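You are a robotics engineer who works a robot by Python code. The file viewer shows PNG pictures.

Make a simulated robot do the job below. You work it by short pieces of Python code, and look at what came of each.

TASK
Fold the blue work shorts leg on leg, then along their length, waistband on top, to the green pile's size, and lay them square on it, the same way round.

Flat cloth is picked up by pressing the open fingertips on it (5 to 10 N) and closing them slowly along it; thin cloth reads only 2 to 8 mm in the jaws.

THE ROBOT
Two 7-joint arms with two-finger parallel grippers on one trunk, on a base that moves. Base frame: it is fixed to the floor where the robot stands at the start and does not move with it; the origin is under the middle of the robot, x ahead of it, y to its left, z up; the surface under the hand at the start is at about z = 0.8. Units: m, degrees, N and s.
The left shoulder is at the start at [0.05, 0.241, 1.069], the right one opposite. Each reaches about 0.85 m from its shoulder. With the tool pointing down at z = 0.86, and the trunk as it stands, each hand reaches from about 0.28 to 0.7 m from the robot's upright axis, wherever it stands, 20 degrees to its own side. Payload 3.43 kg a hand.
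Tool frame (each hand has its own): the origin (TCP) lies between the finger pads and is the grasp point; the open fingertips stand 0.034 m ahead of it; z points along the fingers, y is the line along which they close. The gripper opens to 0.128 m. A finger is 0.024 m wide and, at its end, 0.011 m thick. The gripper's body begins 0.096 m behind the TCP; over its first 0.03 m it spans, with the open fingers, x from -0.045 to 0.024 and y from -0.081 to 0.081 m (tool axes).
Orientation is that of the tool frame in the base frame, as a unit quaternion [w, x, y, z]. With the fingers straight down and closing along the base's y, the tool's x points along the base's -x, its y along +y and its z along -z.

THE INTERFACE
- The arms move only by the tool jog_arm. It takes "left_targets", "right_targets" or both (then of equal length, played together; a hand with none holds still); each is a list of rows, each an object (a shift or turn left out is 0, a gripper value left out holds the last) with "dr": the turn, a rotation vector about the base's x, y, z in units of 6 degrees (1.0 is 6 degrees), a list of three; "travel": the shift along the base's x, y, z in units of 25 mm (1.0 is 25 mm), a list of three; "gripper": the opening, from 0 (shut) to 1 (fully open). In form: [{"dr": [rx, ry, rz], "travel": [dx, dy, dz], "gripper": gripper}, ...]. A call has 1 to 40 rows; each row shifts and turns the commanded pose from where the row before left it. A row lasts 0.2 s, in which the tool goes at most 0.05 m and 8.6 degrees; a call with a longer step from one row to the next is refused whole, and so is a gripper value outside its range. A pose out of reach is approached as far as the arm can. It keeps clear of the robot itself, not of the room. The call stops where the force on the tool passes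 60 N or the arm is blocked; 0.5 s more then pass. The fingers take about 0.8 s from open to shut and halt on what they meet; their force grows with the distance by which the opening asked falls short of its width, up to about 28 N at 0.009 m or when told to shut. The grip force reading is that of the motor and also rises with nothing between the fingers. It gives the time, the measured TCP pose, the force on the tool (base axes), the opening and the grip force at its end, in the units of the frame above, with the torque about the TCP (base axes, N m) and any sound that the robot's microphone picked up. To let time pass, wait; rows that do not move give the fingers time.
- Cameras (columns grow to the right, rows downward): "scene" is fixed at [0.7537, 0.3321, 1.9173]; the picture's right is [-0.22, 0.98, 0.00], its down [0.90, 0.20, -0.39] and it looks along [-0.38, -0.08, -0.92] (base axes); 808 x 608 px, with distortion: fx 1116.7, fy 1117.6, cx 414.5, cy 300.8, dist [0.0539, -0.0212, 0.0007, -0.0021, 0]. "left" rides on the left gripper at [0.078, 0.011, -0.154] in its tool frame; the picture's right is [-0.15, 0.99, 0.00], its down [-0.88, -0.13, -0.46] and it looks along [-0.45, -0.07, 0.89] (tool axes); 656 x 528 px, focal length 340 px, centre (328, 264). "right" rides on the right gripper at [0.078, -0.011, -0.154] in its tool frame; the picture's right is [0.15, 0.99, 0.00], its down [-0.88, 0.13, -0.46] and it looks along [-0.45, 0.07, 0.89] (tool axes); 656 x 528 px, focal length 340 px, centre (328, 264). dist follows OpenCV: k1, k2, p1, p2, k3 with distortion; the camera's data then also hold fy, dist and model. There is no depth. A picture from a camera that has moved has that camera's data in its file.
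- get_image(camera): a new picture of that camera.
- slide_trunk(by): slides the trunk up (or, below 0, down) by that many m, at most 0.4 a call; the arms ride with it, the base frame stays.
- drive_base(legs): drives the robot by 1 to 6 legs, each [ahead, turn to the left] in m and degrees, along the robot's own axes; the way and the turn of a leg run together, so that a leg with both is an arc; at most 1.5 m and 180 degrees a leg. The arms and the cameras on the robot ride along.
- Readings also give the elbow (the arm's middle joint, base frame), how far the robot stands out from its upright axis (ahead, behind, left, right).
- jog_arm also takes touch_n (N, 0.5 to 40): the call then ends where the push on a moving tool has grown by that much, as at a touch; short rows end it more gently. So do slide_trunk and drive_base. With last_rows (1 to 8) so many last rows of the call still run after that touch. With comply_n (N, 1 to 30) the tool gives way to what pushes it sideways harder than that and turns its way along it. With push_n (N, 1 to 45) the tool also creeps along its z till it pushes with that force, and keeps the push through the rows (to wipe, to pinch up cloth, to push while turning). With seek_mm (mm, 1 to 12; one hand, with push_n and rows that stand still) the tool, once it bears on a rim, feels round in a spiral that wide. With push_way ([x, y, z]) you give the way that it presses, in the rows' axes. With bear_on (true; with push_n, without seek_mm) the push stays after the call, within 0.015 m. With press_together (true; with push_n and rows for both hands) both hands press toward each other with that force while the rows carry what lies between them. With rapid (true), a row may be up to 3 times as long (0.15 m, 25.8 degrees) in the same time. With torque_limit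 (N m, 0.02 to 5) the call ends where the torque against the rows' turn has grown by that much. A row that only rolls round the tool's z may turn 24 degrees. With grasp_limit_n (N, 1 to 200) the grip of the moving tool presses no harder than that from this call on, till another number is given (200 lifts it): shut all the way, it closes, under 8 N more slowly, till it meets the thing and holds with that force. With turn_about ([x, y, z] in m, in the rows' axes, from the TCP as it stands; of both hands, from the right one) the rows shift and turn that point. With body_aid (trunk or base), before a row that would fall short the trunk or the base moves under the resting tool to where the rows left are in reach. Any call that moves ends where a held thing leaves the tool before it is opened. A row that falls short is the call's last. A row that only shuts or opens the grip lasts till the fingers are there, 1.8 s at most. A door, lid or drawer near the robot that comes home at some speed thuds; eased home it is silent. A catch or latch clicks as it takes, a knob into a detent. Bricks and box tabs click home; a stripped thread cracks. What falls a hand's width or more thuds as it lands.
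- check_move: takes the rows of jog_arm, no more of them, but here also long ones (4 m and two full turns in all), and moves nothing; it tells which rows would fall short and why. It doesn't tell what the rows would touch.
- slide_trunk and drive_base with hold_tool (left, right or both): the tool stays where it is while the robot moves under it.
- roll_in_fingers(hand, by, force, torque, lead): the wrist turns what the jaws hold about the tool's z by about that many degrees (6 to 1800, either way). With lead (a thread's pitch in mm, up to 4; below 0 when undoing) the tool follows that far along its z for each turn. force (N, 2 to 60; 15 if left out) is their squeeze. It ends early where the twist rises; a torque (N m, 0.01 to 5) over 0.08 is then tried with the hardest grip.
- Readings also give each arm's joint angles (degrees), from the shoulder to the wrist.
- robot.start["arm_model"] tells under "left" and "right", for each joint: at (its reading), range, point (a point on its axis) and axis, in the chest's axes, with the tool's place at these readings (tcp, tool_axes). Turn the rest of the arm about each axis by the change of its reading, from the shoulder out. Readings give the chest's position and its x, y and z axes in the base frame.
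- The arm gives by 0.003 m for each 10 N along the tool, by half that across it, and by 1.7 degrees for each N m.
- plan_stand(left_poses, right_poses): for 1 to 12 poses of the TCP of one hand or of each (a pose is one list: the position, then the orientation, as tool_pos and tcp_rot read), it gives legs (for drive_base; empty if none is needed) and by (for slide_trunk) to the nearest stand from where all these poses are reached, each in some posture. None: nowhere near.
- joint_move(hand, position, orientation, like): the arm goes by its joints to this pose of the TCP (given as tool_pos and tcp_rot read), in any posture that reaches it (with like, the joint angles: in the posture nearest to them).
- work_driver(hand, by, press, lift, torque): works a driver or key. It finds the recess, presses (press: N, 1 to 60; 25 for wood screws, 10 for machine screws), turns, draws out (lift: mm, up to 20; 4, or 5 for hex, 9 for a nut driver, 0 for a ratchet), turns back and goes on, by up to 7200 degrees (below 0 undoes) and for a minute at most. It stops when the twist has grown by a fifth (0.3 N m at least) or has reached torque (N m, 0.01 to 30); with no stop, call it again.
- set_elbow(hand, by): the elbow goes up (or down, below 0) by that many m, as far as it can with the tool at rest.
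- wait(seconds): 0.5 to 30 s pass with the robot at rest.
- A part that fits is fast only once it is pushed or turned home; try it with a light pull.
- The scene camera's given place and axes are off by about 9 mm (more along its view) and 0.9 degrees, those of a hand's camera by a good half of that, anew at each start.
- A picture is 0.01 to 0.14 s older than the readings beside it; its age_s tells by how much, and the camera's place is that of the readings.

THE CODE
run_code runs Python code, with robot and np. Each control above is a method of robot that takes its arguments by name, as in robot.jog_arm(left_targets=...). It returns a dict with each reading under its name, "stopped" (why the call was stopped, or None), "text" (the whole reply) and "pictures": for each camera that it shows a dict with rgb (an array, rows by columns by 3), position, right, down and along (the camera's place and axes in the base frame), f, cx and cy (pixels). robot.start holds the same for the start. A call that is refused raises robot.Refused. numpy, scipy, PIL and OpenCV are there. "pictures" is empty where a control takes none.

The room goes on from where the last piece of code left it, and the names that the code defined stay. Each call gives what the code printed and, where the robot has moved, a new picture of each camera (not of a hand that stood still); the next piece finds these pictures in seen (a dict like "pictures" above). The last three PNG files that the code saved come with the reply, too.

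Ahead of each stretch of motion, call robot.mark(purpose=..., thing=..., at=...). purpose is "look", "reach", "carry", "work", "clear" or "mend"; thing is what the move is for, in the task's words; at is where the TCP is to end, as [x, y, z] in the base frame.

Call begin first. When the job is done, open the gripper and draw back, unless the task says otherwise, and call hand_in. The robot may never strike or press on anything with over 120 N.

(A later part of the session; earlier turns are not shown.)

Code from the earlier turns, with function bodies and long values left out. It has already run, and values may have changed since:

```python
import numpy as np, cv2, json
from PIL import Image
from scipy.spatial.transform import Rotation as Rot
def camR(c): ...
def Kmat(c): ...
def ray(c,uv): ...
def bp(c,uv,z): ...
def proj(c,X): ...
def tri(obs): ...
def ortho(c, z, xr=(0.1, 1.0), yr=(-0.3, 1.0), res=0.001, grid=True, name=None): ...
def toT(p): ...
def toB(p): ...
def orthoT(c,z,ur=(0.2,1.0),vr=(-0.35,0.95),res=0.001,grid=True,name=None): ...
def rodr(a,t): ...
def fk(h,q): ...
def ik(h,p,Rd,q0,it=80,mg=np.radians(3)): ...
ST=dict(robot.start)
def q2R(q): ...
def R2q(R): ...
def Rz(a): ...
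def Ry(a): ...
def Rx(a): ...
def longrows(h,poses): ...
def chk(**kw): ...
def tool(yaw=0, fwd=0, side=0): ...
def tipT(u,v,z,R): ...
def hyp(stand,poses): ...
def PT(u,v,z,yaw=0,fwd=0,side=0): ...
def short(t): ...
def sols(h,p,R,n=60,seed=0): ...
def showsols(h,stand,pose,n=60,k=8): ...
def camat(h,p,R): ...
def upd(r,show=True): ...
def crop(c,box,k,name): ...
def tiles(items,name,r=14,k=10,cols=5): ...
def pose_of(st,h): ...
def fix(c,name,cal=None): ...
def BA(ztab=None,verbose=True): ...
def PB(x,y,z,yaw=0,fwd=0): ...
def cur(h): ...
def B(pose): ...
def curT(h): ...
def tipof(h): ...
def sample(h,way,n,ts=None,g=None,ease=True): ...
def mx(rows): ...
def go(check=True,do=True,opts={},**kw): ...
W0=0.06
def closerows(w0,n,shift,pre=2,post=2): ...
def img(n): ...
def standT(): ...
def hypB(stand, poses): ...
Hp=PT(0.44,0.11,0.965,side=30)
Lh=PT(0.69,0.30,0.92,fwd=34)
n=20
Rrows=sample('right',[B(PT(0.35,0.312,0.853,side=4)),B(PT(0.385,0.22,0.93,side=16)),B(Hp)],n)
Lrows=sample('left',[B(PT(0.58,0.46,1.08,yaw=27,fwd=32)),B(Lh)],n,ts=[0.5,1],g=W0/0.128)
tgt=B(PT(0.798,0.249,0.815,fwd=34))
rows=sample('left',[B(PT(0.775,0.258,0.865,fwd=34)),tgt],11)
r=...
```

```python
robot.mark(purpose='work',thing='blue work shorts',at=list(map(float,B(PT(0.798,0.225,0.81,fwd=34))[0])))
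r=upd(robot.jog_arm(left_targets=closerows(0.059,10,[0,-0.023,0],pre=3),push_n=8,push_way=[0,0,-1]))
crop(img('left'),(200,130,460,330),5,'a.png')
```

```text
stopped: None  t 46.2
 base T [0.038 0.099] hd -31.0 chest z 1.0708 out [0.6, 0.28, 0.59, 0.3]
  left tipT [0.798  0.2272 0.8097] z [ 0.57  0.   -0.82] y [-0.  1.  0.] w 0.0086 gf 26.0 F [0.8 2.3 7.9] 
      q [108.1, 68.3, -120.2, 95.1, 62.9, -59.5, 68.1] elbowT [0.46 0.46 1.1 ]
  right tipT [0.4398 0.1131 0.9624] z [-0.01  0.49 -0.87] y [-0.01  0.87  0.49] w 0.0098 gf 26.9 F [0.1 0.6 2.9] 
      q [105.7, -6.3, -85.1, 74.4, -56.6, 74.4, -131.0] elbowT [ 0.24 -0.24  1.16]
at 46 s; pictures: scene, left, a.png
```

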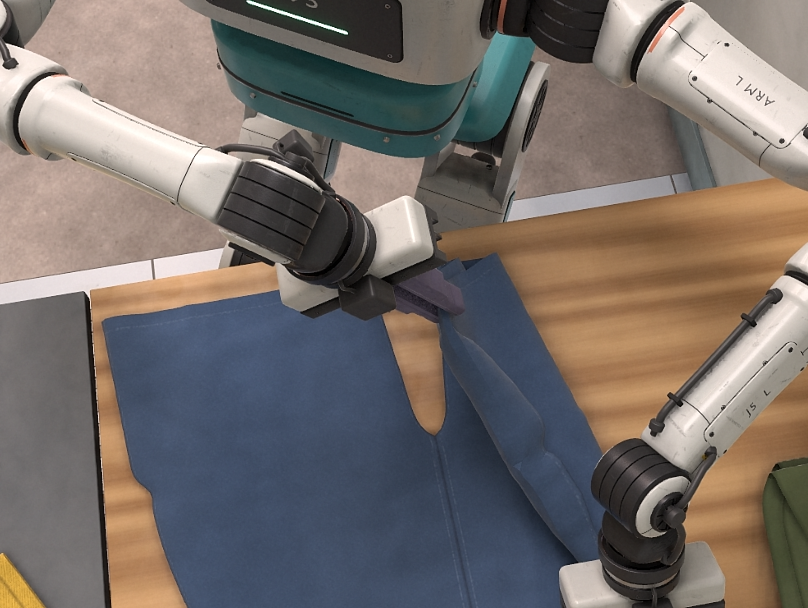

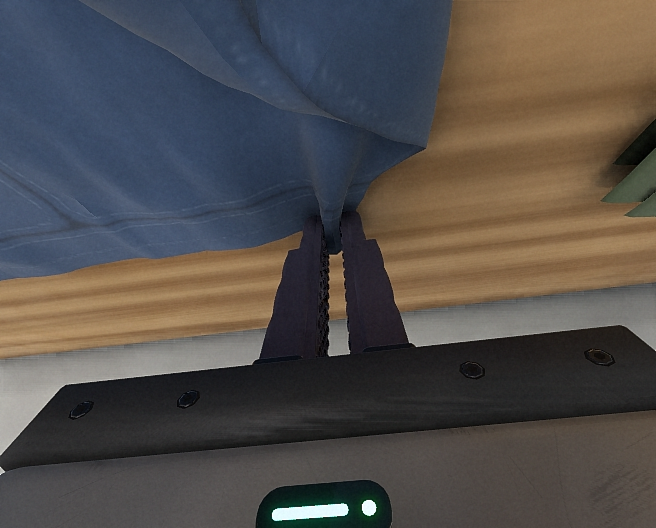

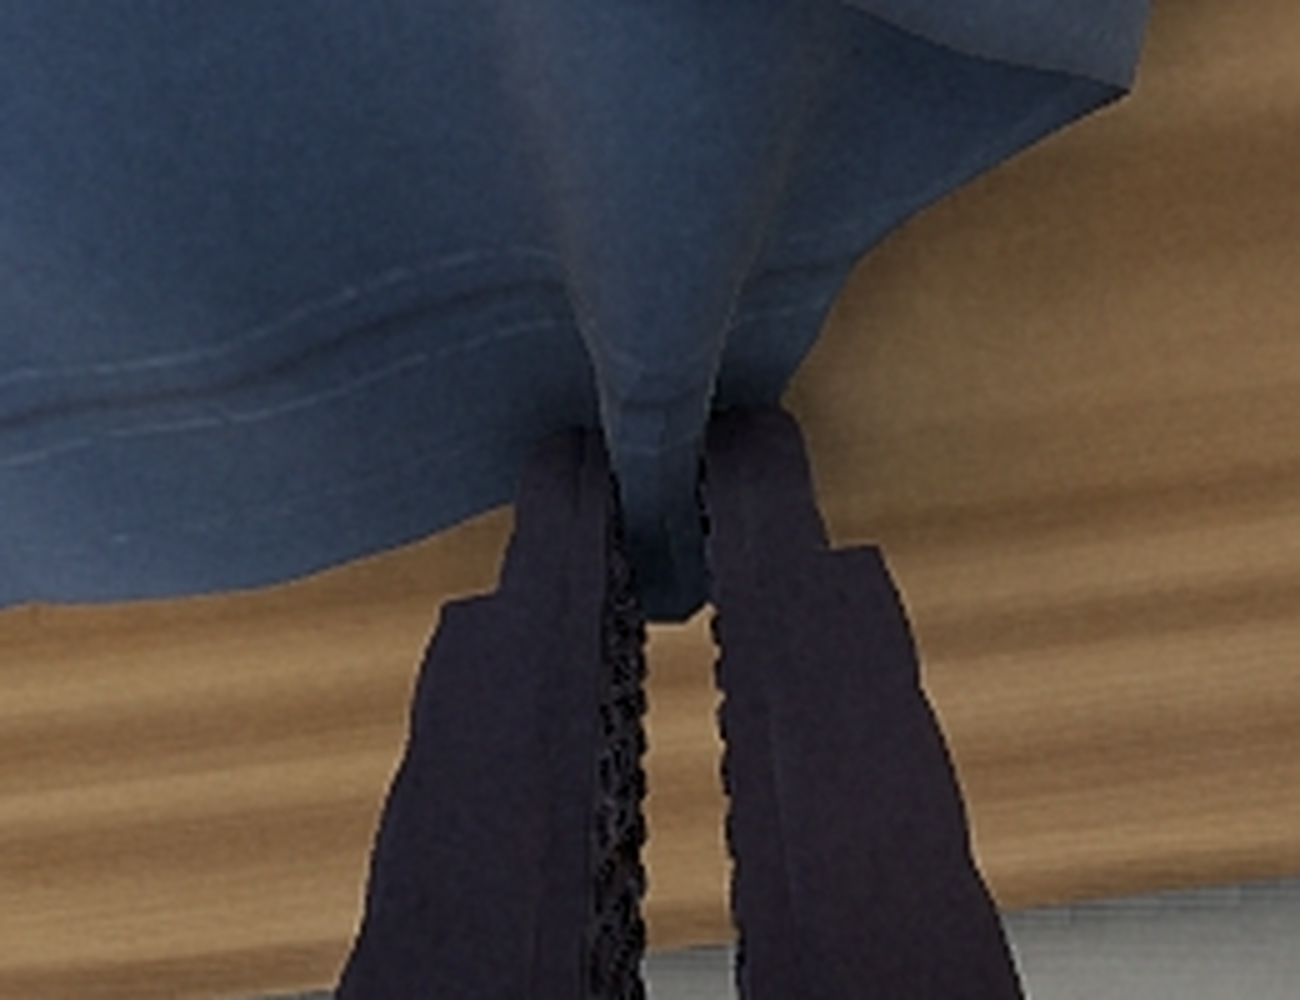

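```python
n=18
La=PT(0.799,0.06,0.918,fwd=34); Ra=PT(0.342,0.03,1.02,side=32)
Lrows=sample('left',[B(PT(0.798,0.205,0.845,fwd=34)),B(PT(0.799,0.14,0.905,fwd=34)),B(La)],n,ts=[0.22,0.6,1])
Rrows=sample('right',[B(PT(0.405,0.108,0.985,side=30)),B(PT(0.358,0.085,1.015,side=31)),B(Ra)],n,ts=[0.25,0.62,1])
robot.mark(purpose='work',thing='blue work shorts',at=list(map(float,B(PT(0.341,-0.165,0.825,side=40))[0])))
r=go(left=Lrows,right=Rrows)
```

```text
steps {'left': (np.float64(0.018), np.float64(0.1)), 'right': (np.float64(0.013), np.float64(0.2))}
stopped: None  t 50.3
 base T [0.038 0.099] hd -31.0 chest z 1.0707 out [0.68, 0.28, 0.5, 0.37]
  left tipT [0.7981 0.0591 0.9139] z [ 0.55  0.   -0.84] y [-0.  1.  0.] w 0.0085 gf 25.9 F [-0.6  1.8  0.5] 
      q [110.9, 41.1, -111.0, 78.8, 75.2, -73.8, 70.8] elbowT [0.51 0.32 1.15]
  right tipT [0.3426 0.0308 1.0192] z [ 0.    0.53 -0.85] y [0.   0.85 0.53] w 0.0098 gf 27.1 F [1.8 2.  1.9] 
      q [108.6, 17.3, -77.6, 100.5, -51.5, 76.8, -123.1] elbowT [ 0.17 -0.34  1.17]
at 50 s; pictures: scene, right, left
```

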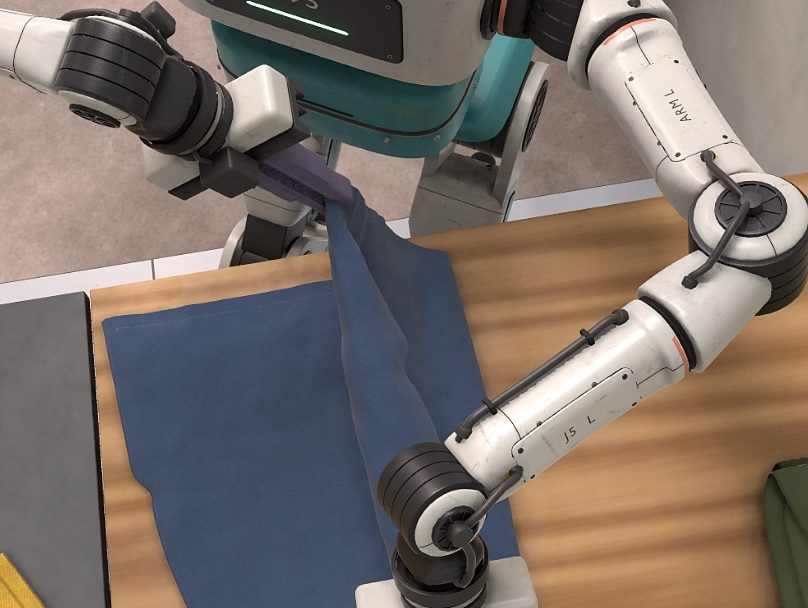

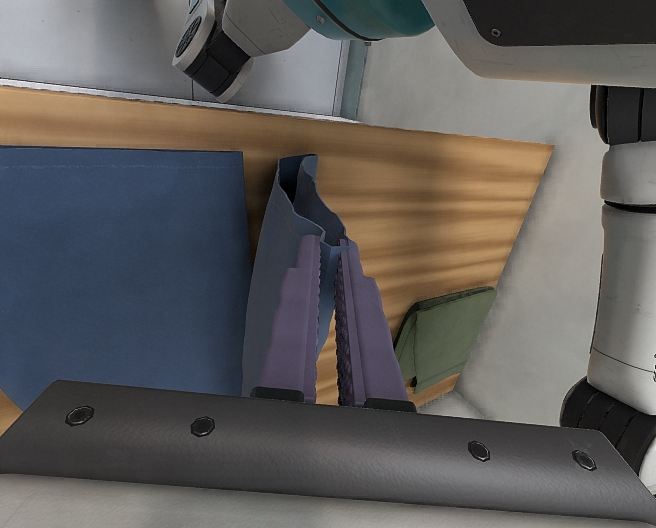

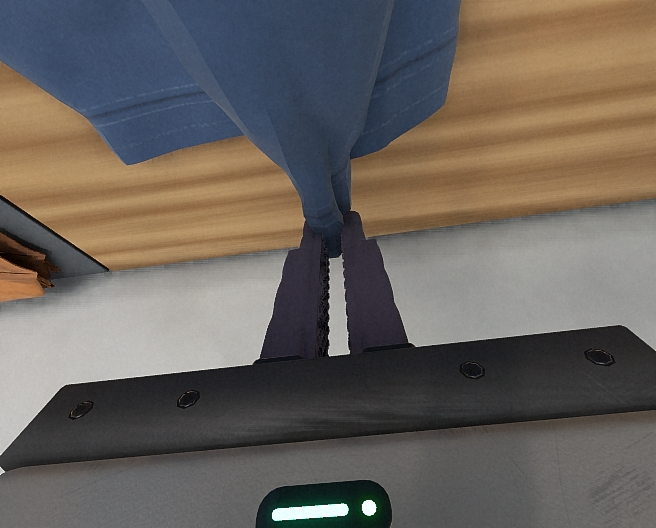

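```python
S8,R8,L8=seen['scene'],seen['right'],seen['left']
def cropE(c,box,k,name,gam=0.8):
    im=Image.fromarray(c['rgb']).crop(box); im=im.resize((im.width*k,im.height*k),Image.LANCZOS)
    a=np.array(im).astype(float); a=np.clip((a-20)/130,0,1)**gam*255
    Image.fromarray(a.astype(np.uint8)).save(name)
cropE(S8,(290,170,540,560),3,'a.png'); cropE(R8,(220,130,420,400),4,'b.png')
print('hemR_out',toT(bp(fix(S8,'scene'),(102,318),0.803)[0]),'hemR_in',toT(bp(fix(R8,'right'),(243,151),0.801)[0]),'hemL_in',toT(bp(fix(R8,'right'),(279,158),0.801)[0]))
print('waistR',toT(bp(fix(L8,'left'),(127,165),0.808)[0]),'fold at waist',toT(bp(fix(L8,'left'),(445,104),0.815)[0]))
```

```text
hemR_out [ 0.32568915 -0.23244939  0.803     ] hemR_in [0.32450772 0.05451865 0.801     ] hemL_in [0.33063485 0.09738421 0.801     ]
waistR [ 0.81566966 -0.10611482  0.808     ] fold at waist [0.79972027 0.14752537 0.815     ]
at 50 s; pictures: a.png, b.png
```

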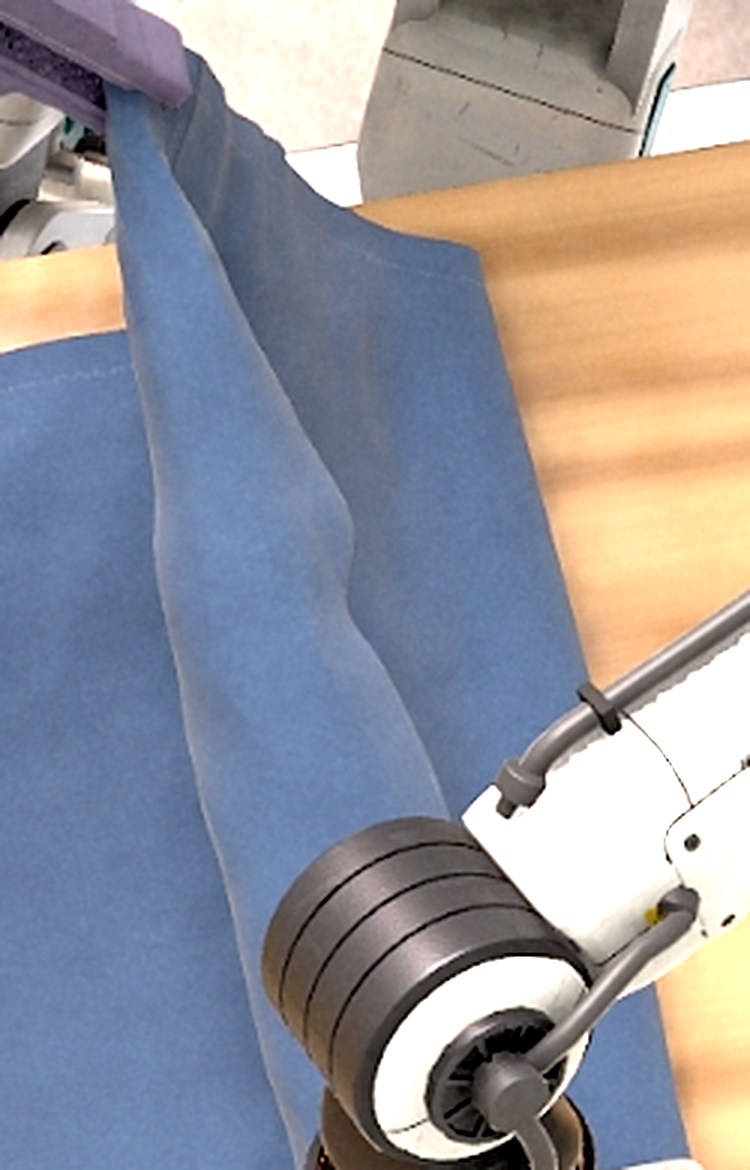

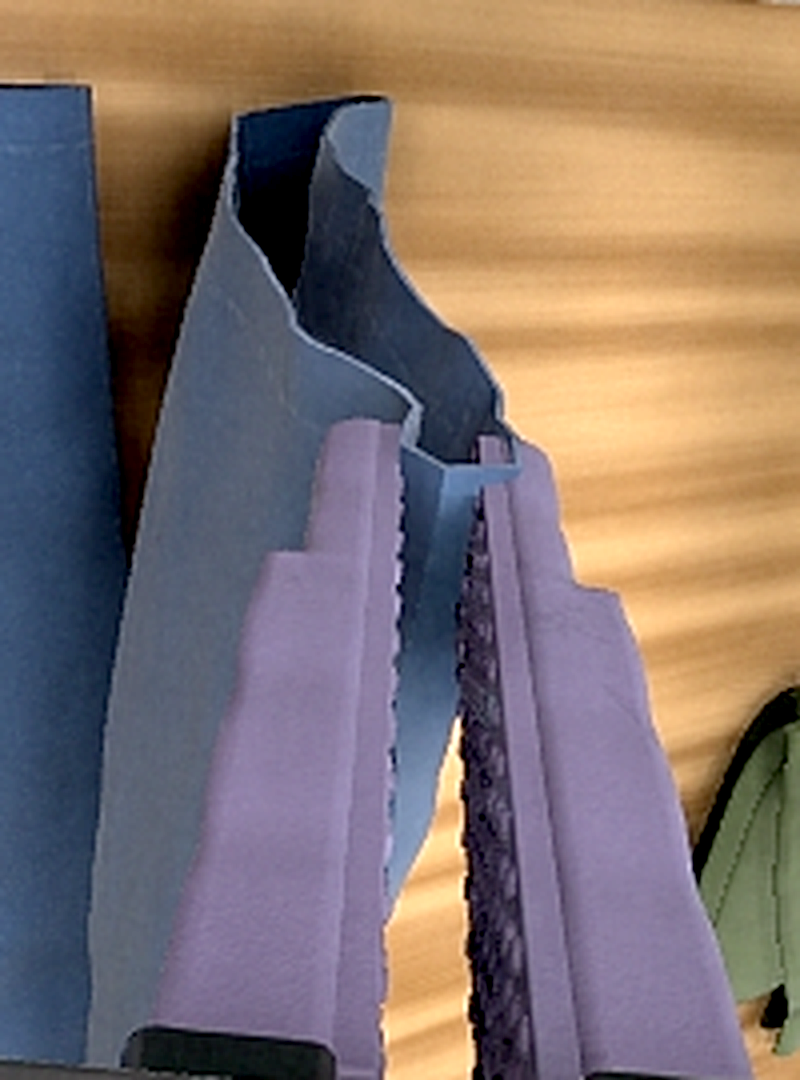

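```python
n=18
Le=PT(0.800,-0.044,0.826,fwd=34); Re=PT(0.341,-0.165,0.826,side=44)
Lrows=sample('left',[B(PT(0.80,0.008,0.89,fwd=34)),B(PT(0.80,-0.03,0.853,fwd=34)),B(Le)],n,ts=[0.4,0.75,1])
Rrows=sample('right',[B(PT(0.342,-0.065,0.965,side=37)),B(PT(0.341,-0.135,0.885,side=42)),B(Re)],n,ts=[0.4,0.75,1])
r=go(left=Lrows,right=Rrows)
```

```text
steps {'left': (np.float64(0.012), np.float64(0.1)), 'right': (np.float64(0.024), np.float64(1.0))}
stopped: None  t 55.1
 base T [0.038 0.099] hd -31.0 chest z 1.071 out [0.74, 0.28, 0.42, 0.51]
  left tipT [ 0.8004 -0.0448  0.8261] z [ 0.56 -0.   -0.83] y [-0.  1. -0.] w 0.0085 gf 25.9 F [-0.9  0.8  3. ] 
      q [99.2, 22.3, -113.4, 61.1, 73.1, -65.9, 77.3] elbowT [0.51 0.22 1.11]
  right tipT [ 0.3407 -0.1653  0.8264] z [-0.01  0.7  -0.72] y [-0.    0.72  0.7 ] w 0.0098 gf 27.1 F [1.4 1.3 2.9] 
      q [77.5, 45.1, -81.8, 94.9, -56.2, 77.8, -166.9] elbowT [ 0.05 -0.43  1.02]
at 55 s; pictures: scene, right, left
```

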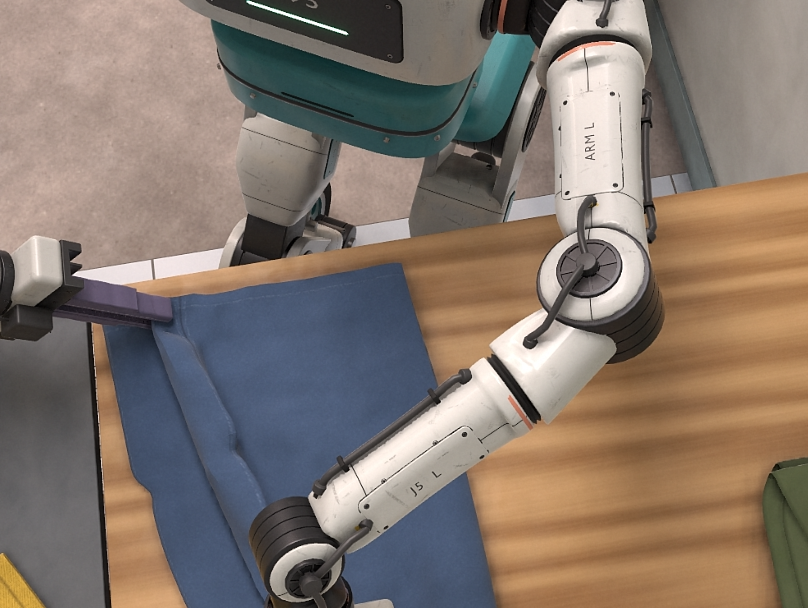

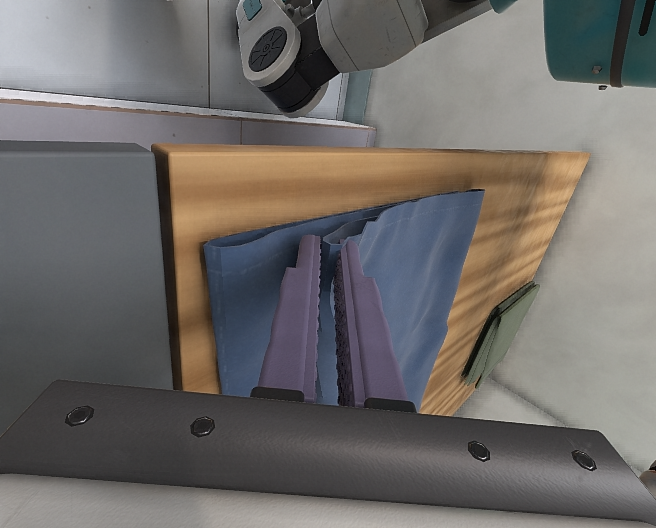

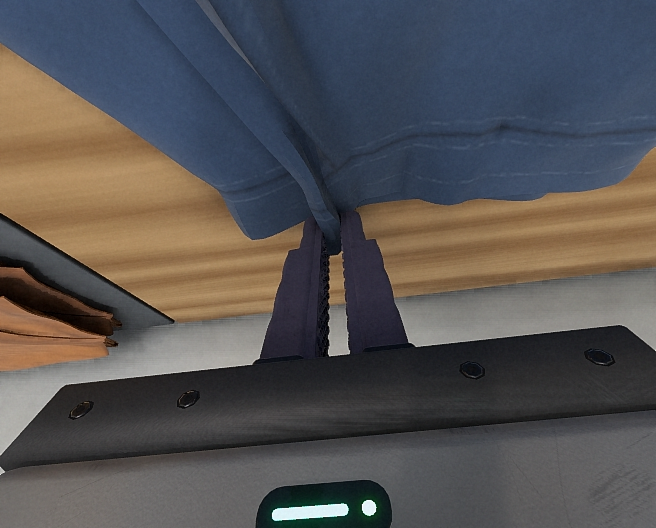

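```python
S9,R9,L9=seen['scene'],seen['right'],seen['left']
def enh(a,gam=0.8): return (np.clip((a.astype(float)-20)/140,0,1)**gam*255).astype(np.uint8)
def orthoE(c,nm,z,ur,vr,res,name):
    c=dict(fix(c,nm)); c['rgb']=enh(c['rgb']); return orthoT(c,z,ur,vr,res,name=name)
orthoE(S9,'scene',0.81,(0.27,0.72),(-0.3,0.2),0.0005,'a.png')
orthoE(L9,'left',0.812,(0.6,0.9),(-0.25,0.2),0.0004,'b.png')
cropE(R9,(190,170,500,400),4,'c.png')
```

```text
at 55 s; pictures: a.png, b.png, c.png
```

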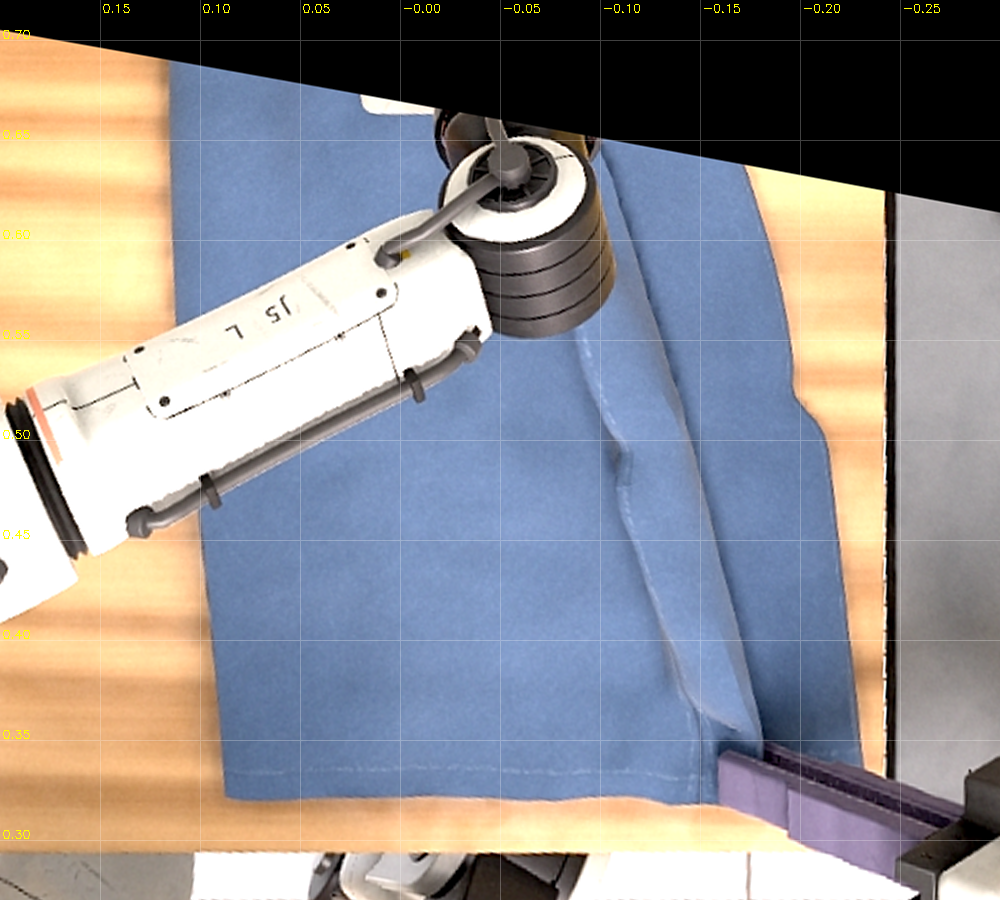

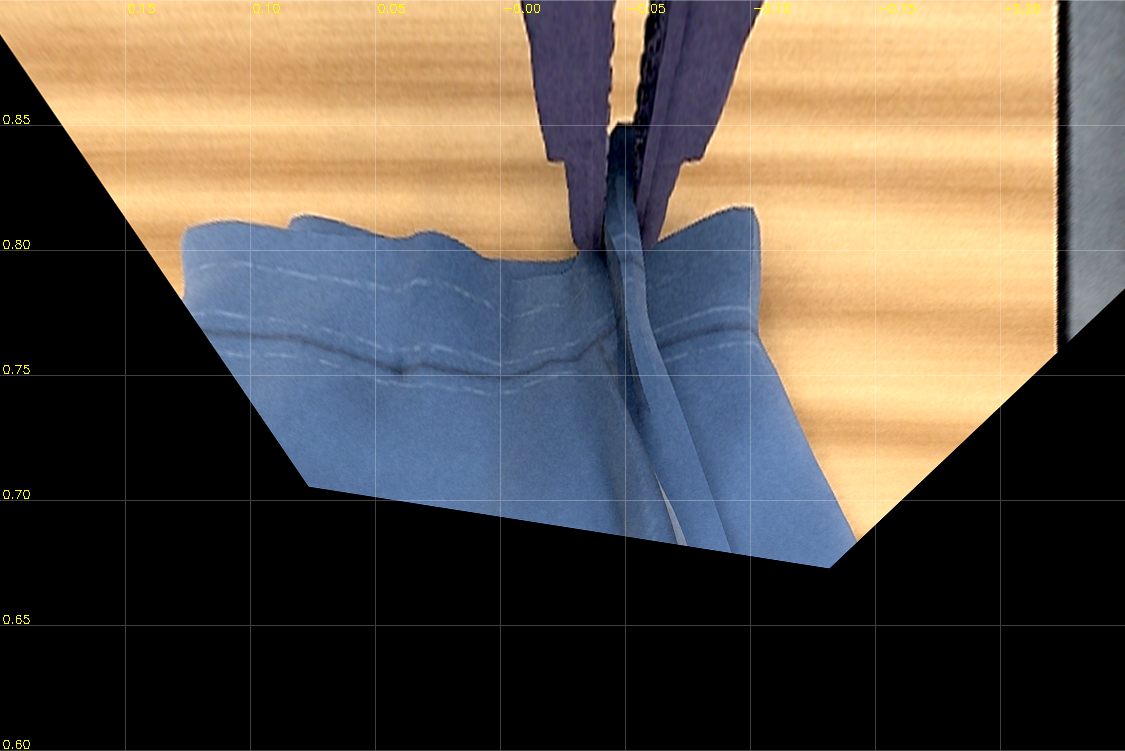

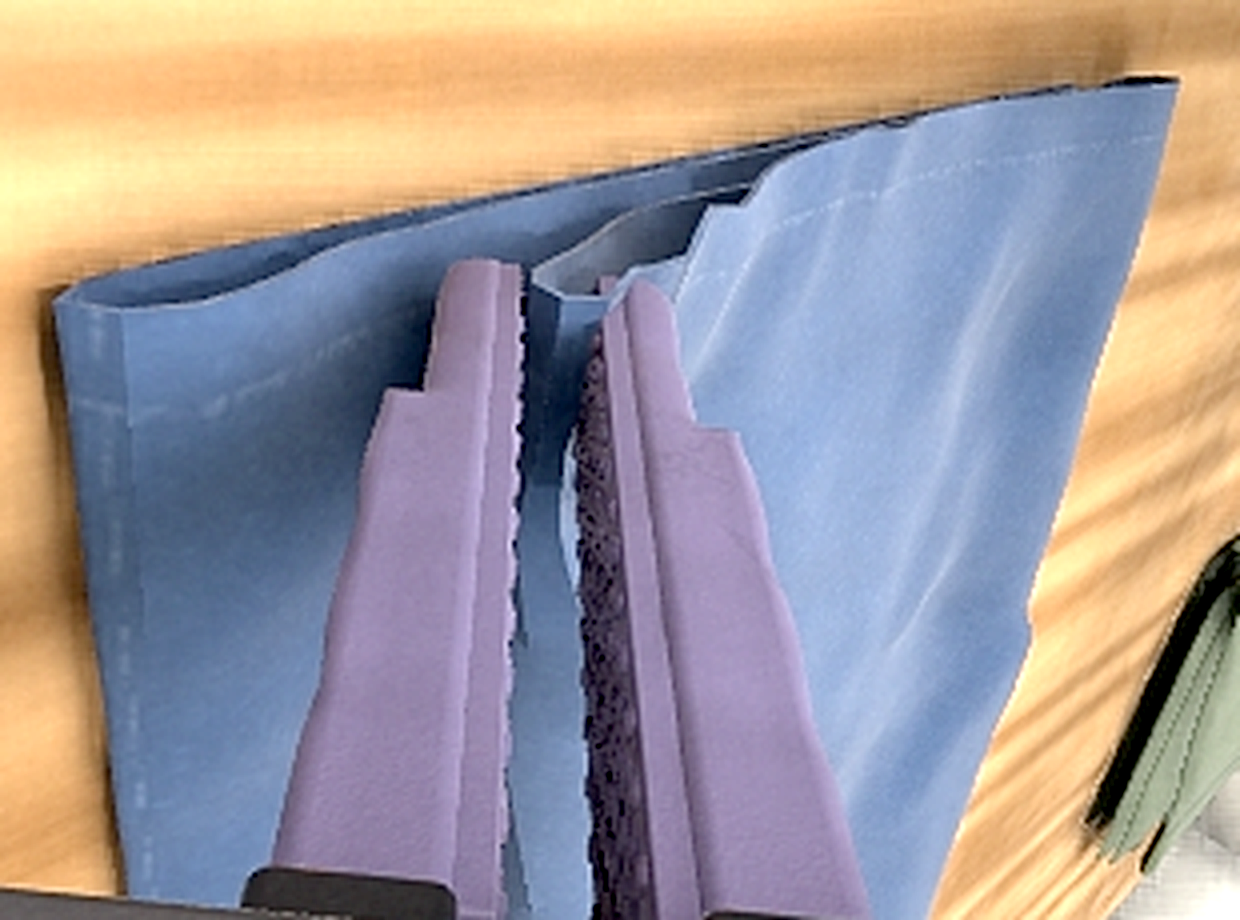

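```python
def rows_from(h,poses,grips=None):
    p,R=cur(h); rows=[]
    for i,(p2,R2) in enumerate(poses):
        r=dict(travel=[float(a) for a in (p2-p)/0.025],dr=[float(a) for a in np.degrees(Rot.from_matrix(R2@R.T).as_rotvec())/6])
        if grips is not None: r['gripper']=float(np.clip(grips[i],0,1))
        rows.append(r); p,R=p2,R2
    return rows
def finger_pose(f,R,w):
    # f: place of the +y pad's tip (middle of its inner edge), table frame
    return B((np.array(f)-R[:,1]*w/2-0.034*R[:,2],R))
def sm(s): return 0.5-0.5*np.cos(np.pi*np.clip(s,0,1))
def wipe(h,fwd,s0,s1,du,zf,travel,n1=9,n2=12,wopen=0.05):
    p,R=curT(h); w0=ST[h+'_width']; f0=tipof(h)+R[:,1]*w0/2
    poses=[];ws=[]
    f1=np.array([f0[0]+du,f0[1],zf])
    for i in range(1,n1+1):
        s=i/n1; k=0.5*s+0.5*sm(s)
        f=f0+(f1-f0)*sm(s)**1.5
        poses.append(finger_pose(f,tool(0,fwd,s0+(s1-s0)*k),w0)); ws.append(0)
    for i in range(1,n2+1):
        s=i/n2; w=w0+(wopen-w0)*min(1,i/4)
        f=f1+np.array([0,-travel,0])*np.interp(s,[0,0.17,0.33,1],[0,0.02,0.14,1])
        poses.append(finger_pose(f,tool(0,fwd,s1),w)); ws.append(w)
    ws=ws[1:]+[ws[-1]]   # the gripper starts late: order it one row ahead
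    return rows_from(h,poses,[w/0.128 for w in ws]),poses[-1]
Lrows,le=wipe('left',34,0,-13,0.007,0.8115+0.0067,0.070)
Rrows,re_=wipe('right',0,44,-13,0.003,0.8115,0.076)
robot.mark(purpose='work',thing='blue work shorts',at=list(map(float,re_[0])))
r=go(left=Lrows,right=Rrows)
```

```text
steps {'left': (np.float64(0.01), np.float64(1.9)), 'right': (np.float64(0.01), np.float64(8.1))}
stopped: None  t 59.8
 base T [0.038 0.099] hd -31.0 chest z 1.0706 out [0.8, 0.28, 0.36, 0.45]
  left tipT [ 0.8065 -0.1349  0.8244] z [ 0.56 -0.19 -0.81] y [ 0.    0.97 -0.22] w 0.0506 gf 0.0 F [0.2 1.4 2.1] 
      q [94.0, 13.5, -107.5, 46.3, 75.6, -56.7, 76.7] elbowT [0.5  0.17 1.09]
  right tipT [ 0.3436 -0.263   0.8171] z [ 0.   -0.23 -0.97] y [ 0.    0.97 -0.23] w 0.0499 gf 0.1 F [1.9 2.4 0.9] 
      q [102.0, 31.4, -102.3, 108.8, -91.5, 90.3, -134.3] elbowT [ 0.12 -0.4   1.12]
at 60 s; pictures: scene, right, left
```

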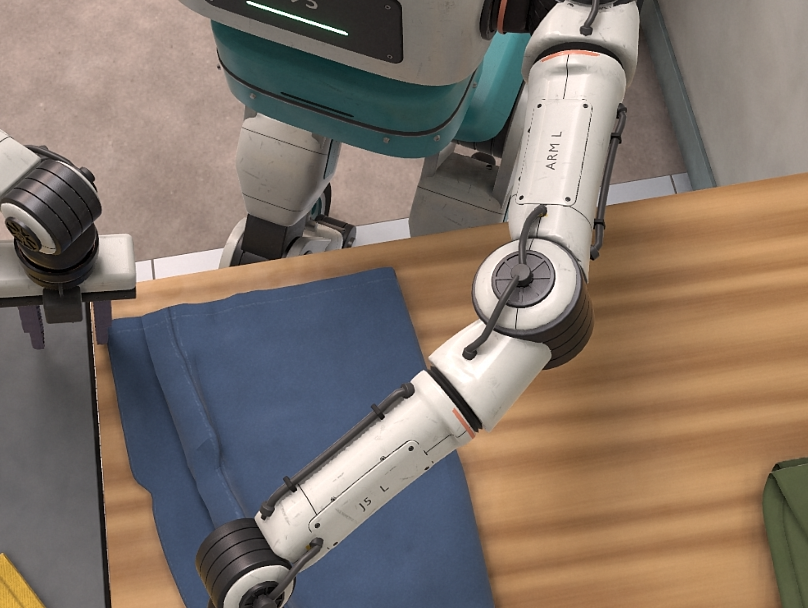

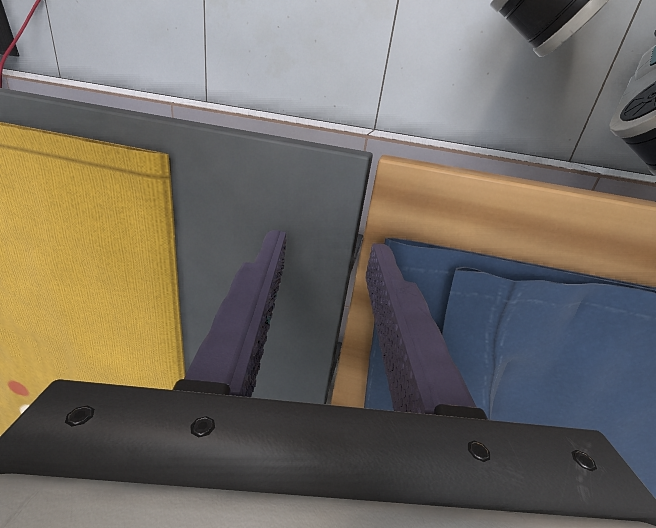

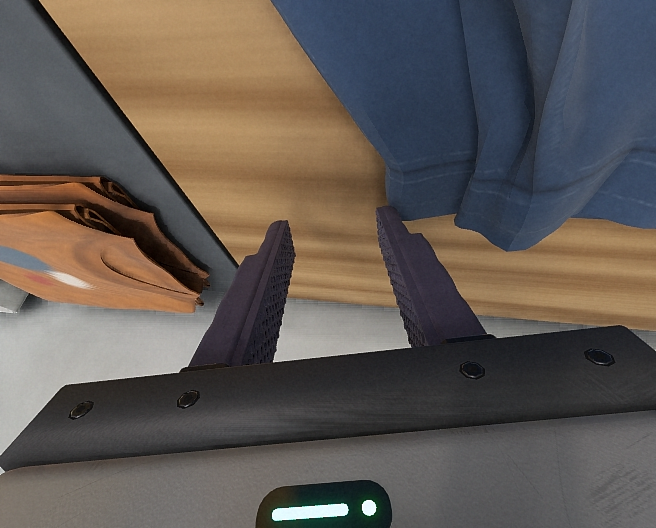

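```python
S10,R10,L10=seen['scene'],seen['right'],seen['left']
orthoE(S10,'scene',0.81,(0.27,0.72),(-0.3,0.2),0.0005,'a.png')
cropE(L10,(340,0,656,290),4,'b.png')
cropE(R10,(350,200,656,430),4,'c.png')
```

```text
at 60 s; pictures: a.png, b.png, c.png
```

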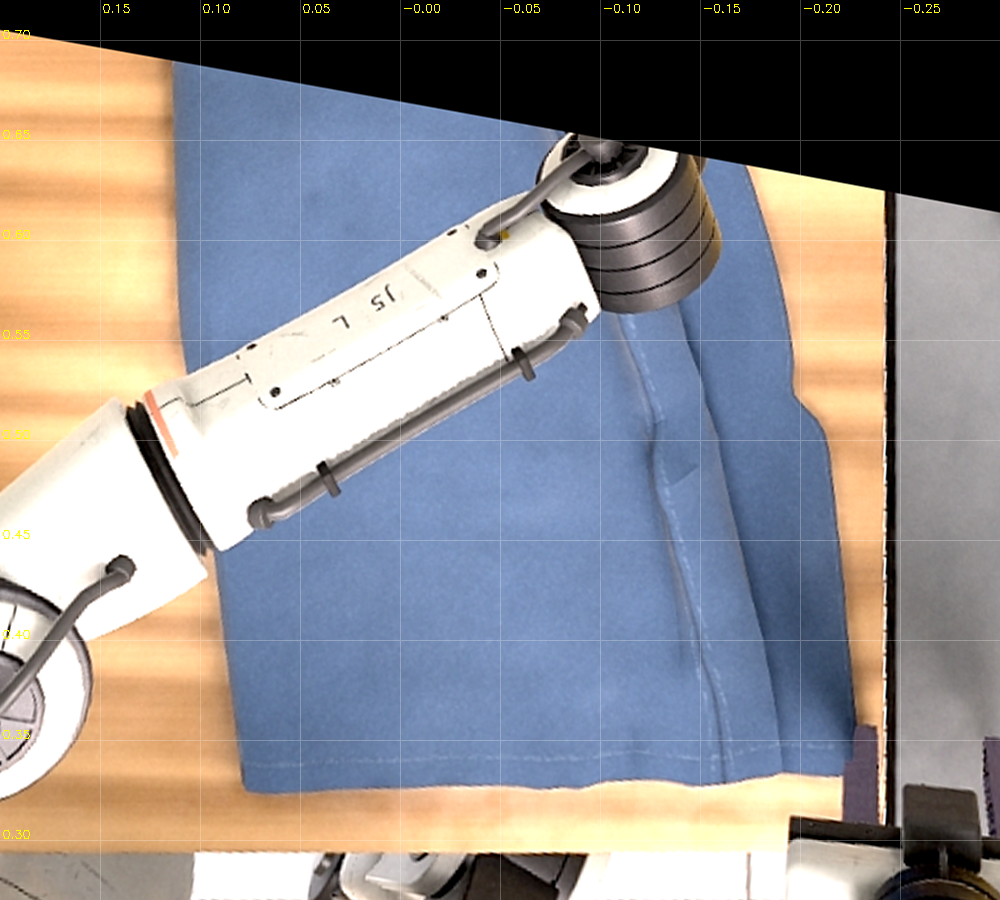

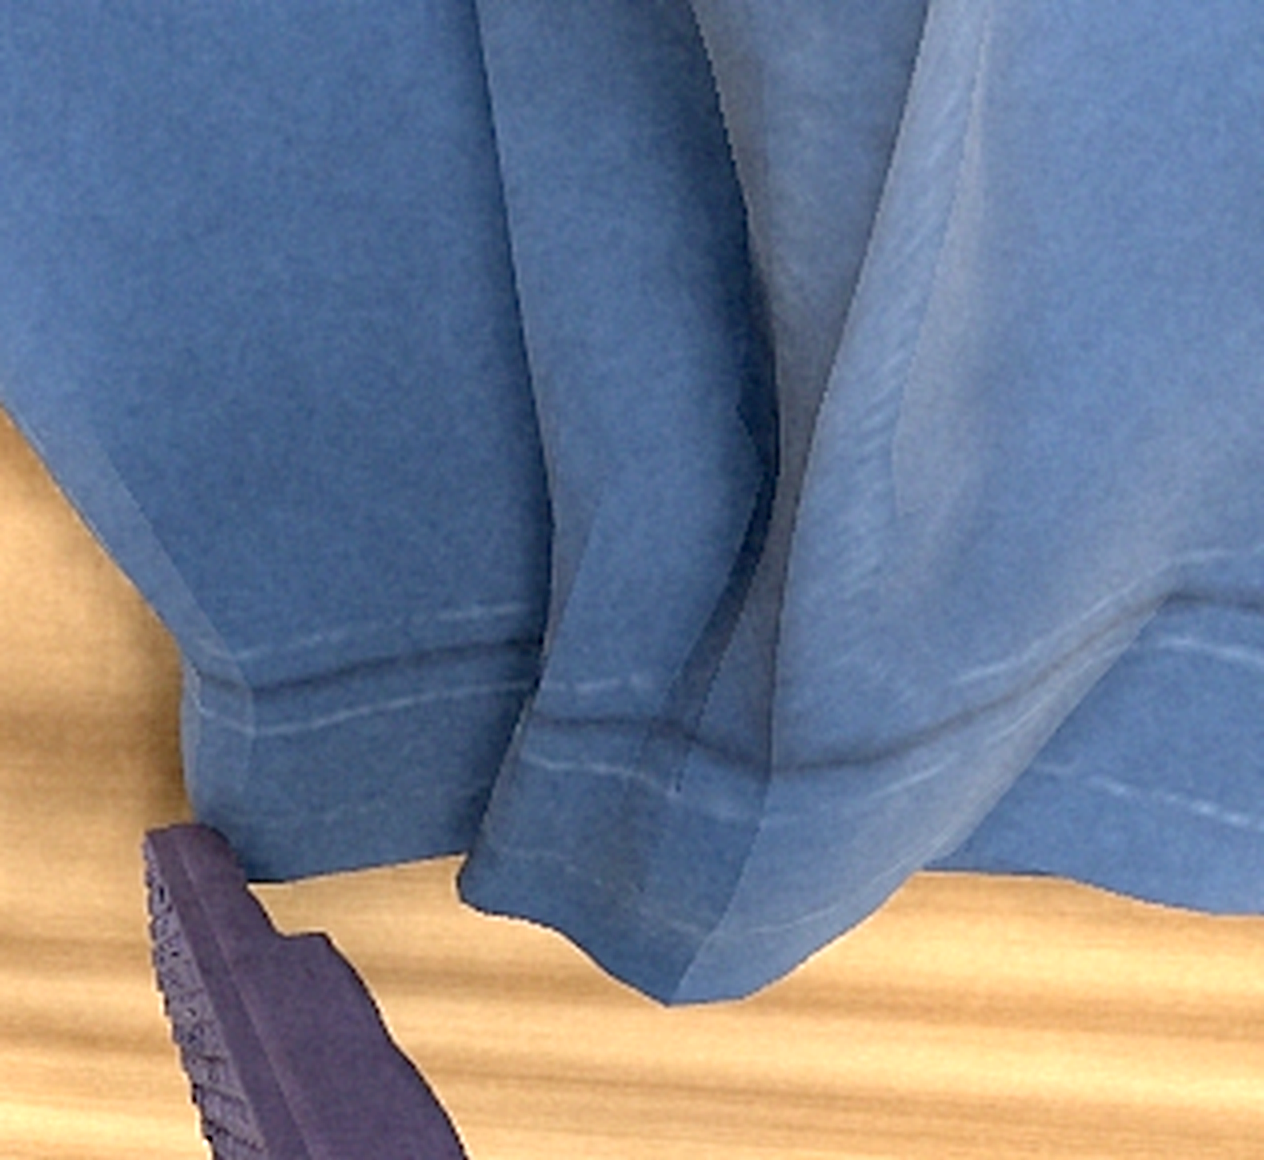

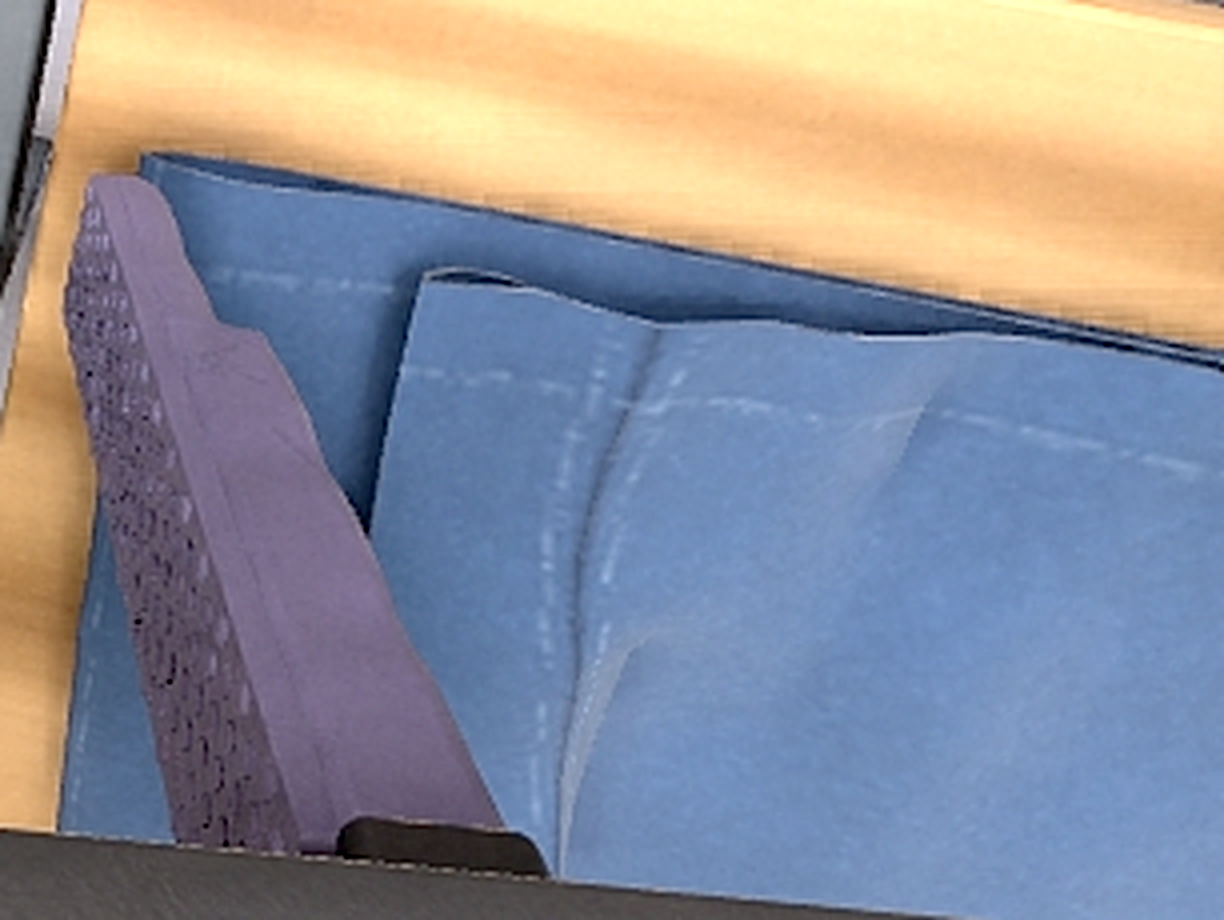

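```python
n=11
Lh=PT(0.785,-0.04,0.862,fwd=34); Rh=PT(0.385,-0.152,0.85)
Lrows=sample('left',[B(PT(0.803,-0.128,0.853,fwd=34,side=-10)),B(Lh)],n,ts=[0.35,1])
Rrows=sample('right',[B(PT(0.348,-0.252,0.845,side=-10)),B(Rh)],n,ts=[0.35,1])
robot.mark(purpose='mend',thing='blue work shorts',at=list(map(float,B(PT(0.385,-0.152,0.812))[0])))
r=go(left=Lrows,right=Rrows)
R11,L11,S11=img('right'),img('left'),img('scene')
cropE(R11,(200,150,470,410),4,'a.png'); cropE(L11,(180,0,480,280),4,'b.png'); cropE(S11,(90,280,300,560),4,'c.png')
```

```text
steps {'left': (np.float64(0.016), np.float64(1.8)), 'right': (np.float64(0.019), np.float64(1.8))}
stopped: None  t 62.4
 base T [0.038 0.099] hd -31.0 chest z 1.0701 out [0.73, 0.28, 0.43, 0.38]
  left tipT [ 0.7856 -0.0387  0.8614] z [ 0.56 -0.   -0.83] y [-0.  1. -0.] w 0.0506 gf 0.1 F [0.  0.  1.3] 
      q [103.3, 25.0, -111.7, 67.0, 73.9, -70.4, 77.9] elbowT [0.51 0.23 1.13]
  right tipT [ 0.3858 -0.1512  0.8501] z [ 0.  0. -1.] y [-0.  1.  0.] w 0.0499 gf 0.0 F [-1.8  0.2  2.2] 
      q [101.5, 19.8, -94.5, 98.7, -79.4, 87.8, -132.9] elbowT [ 0.17 -0.36  1.13]
at 62 s; pictures: scene, right, left, a.png, b.png, c.png
```

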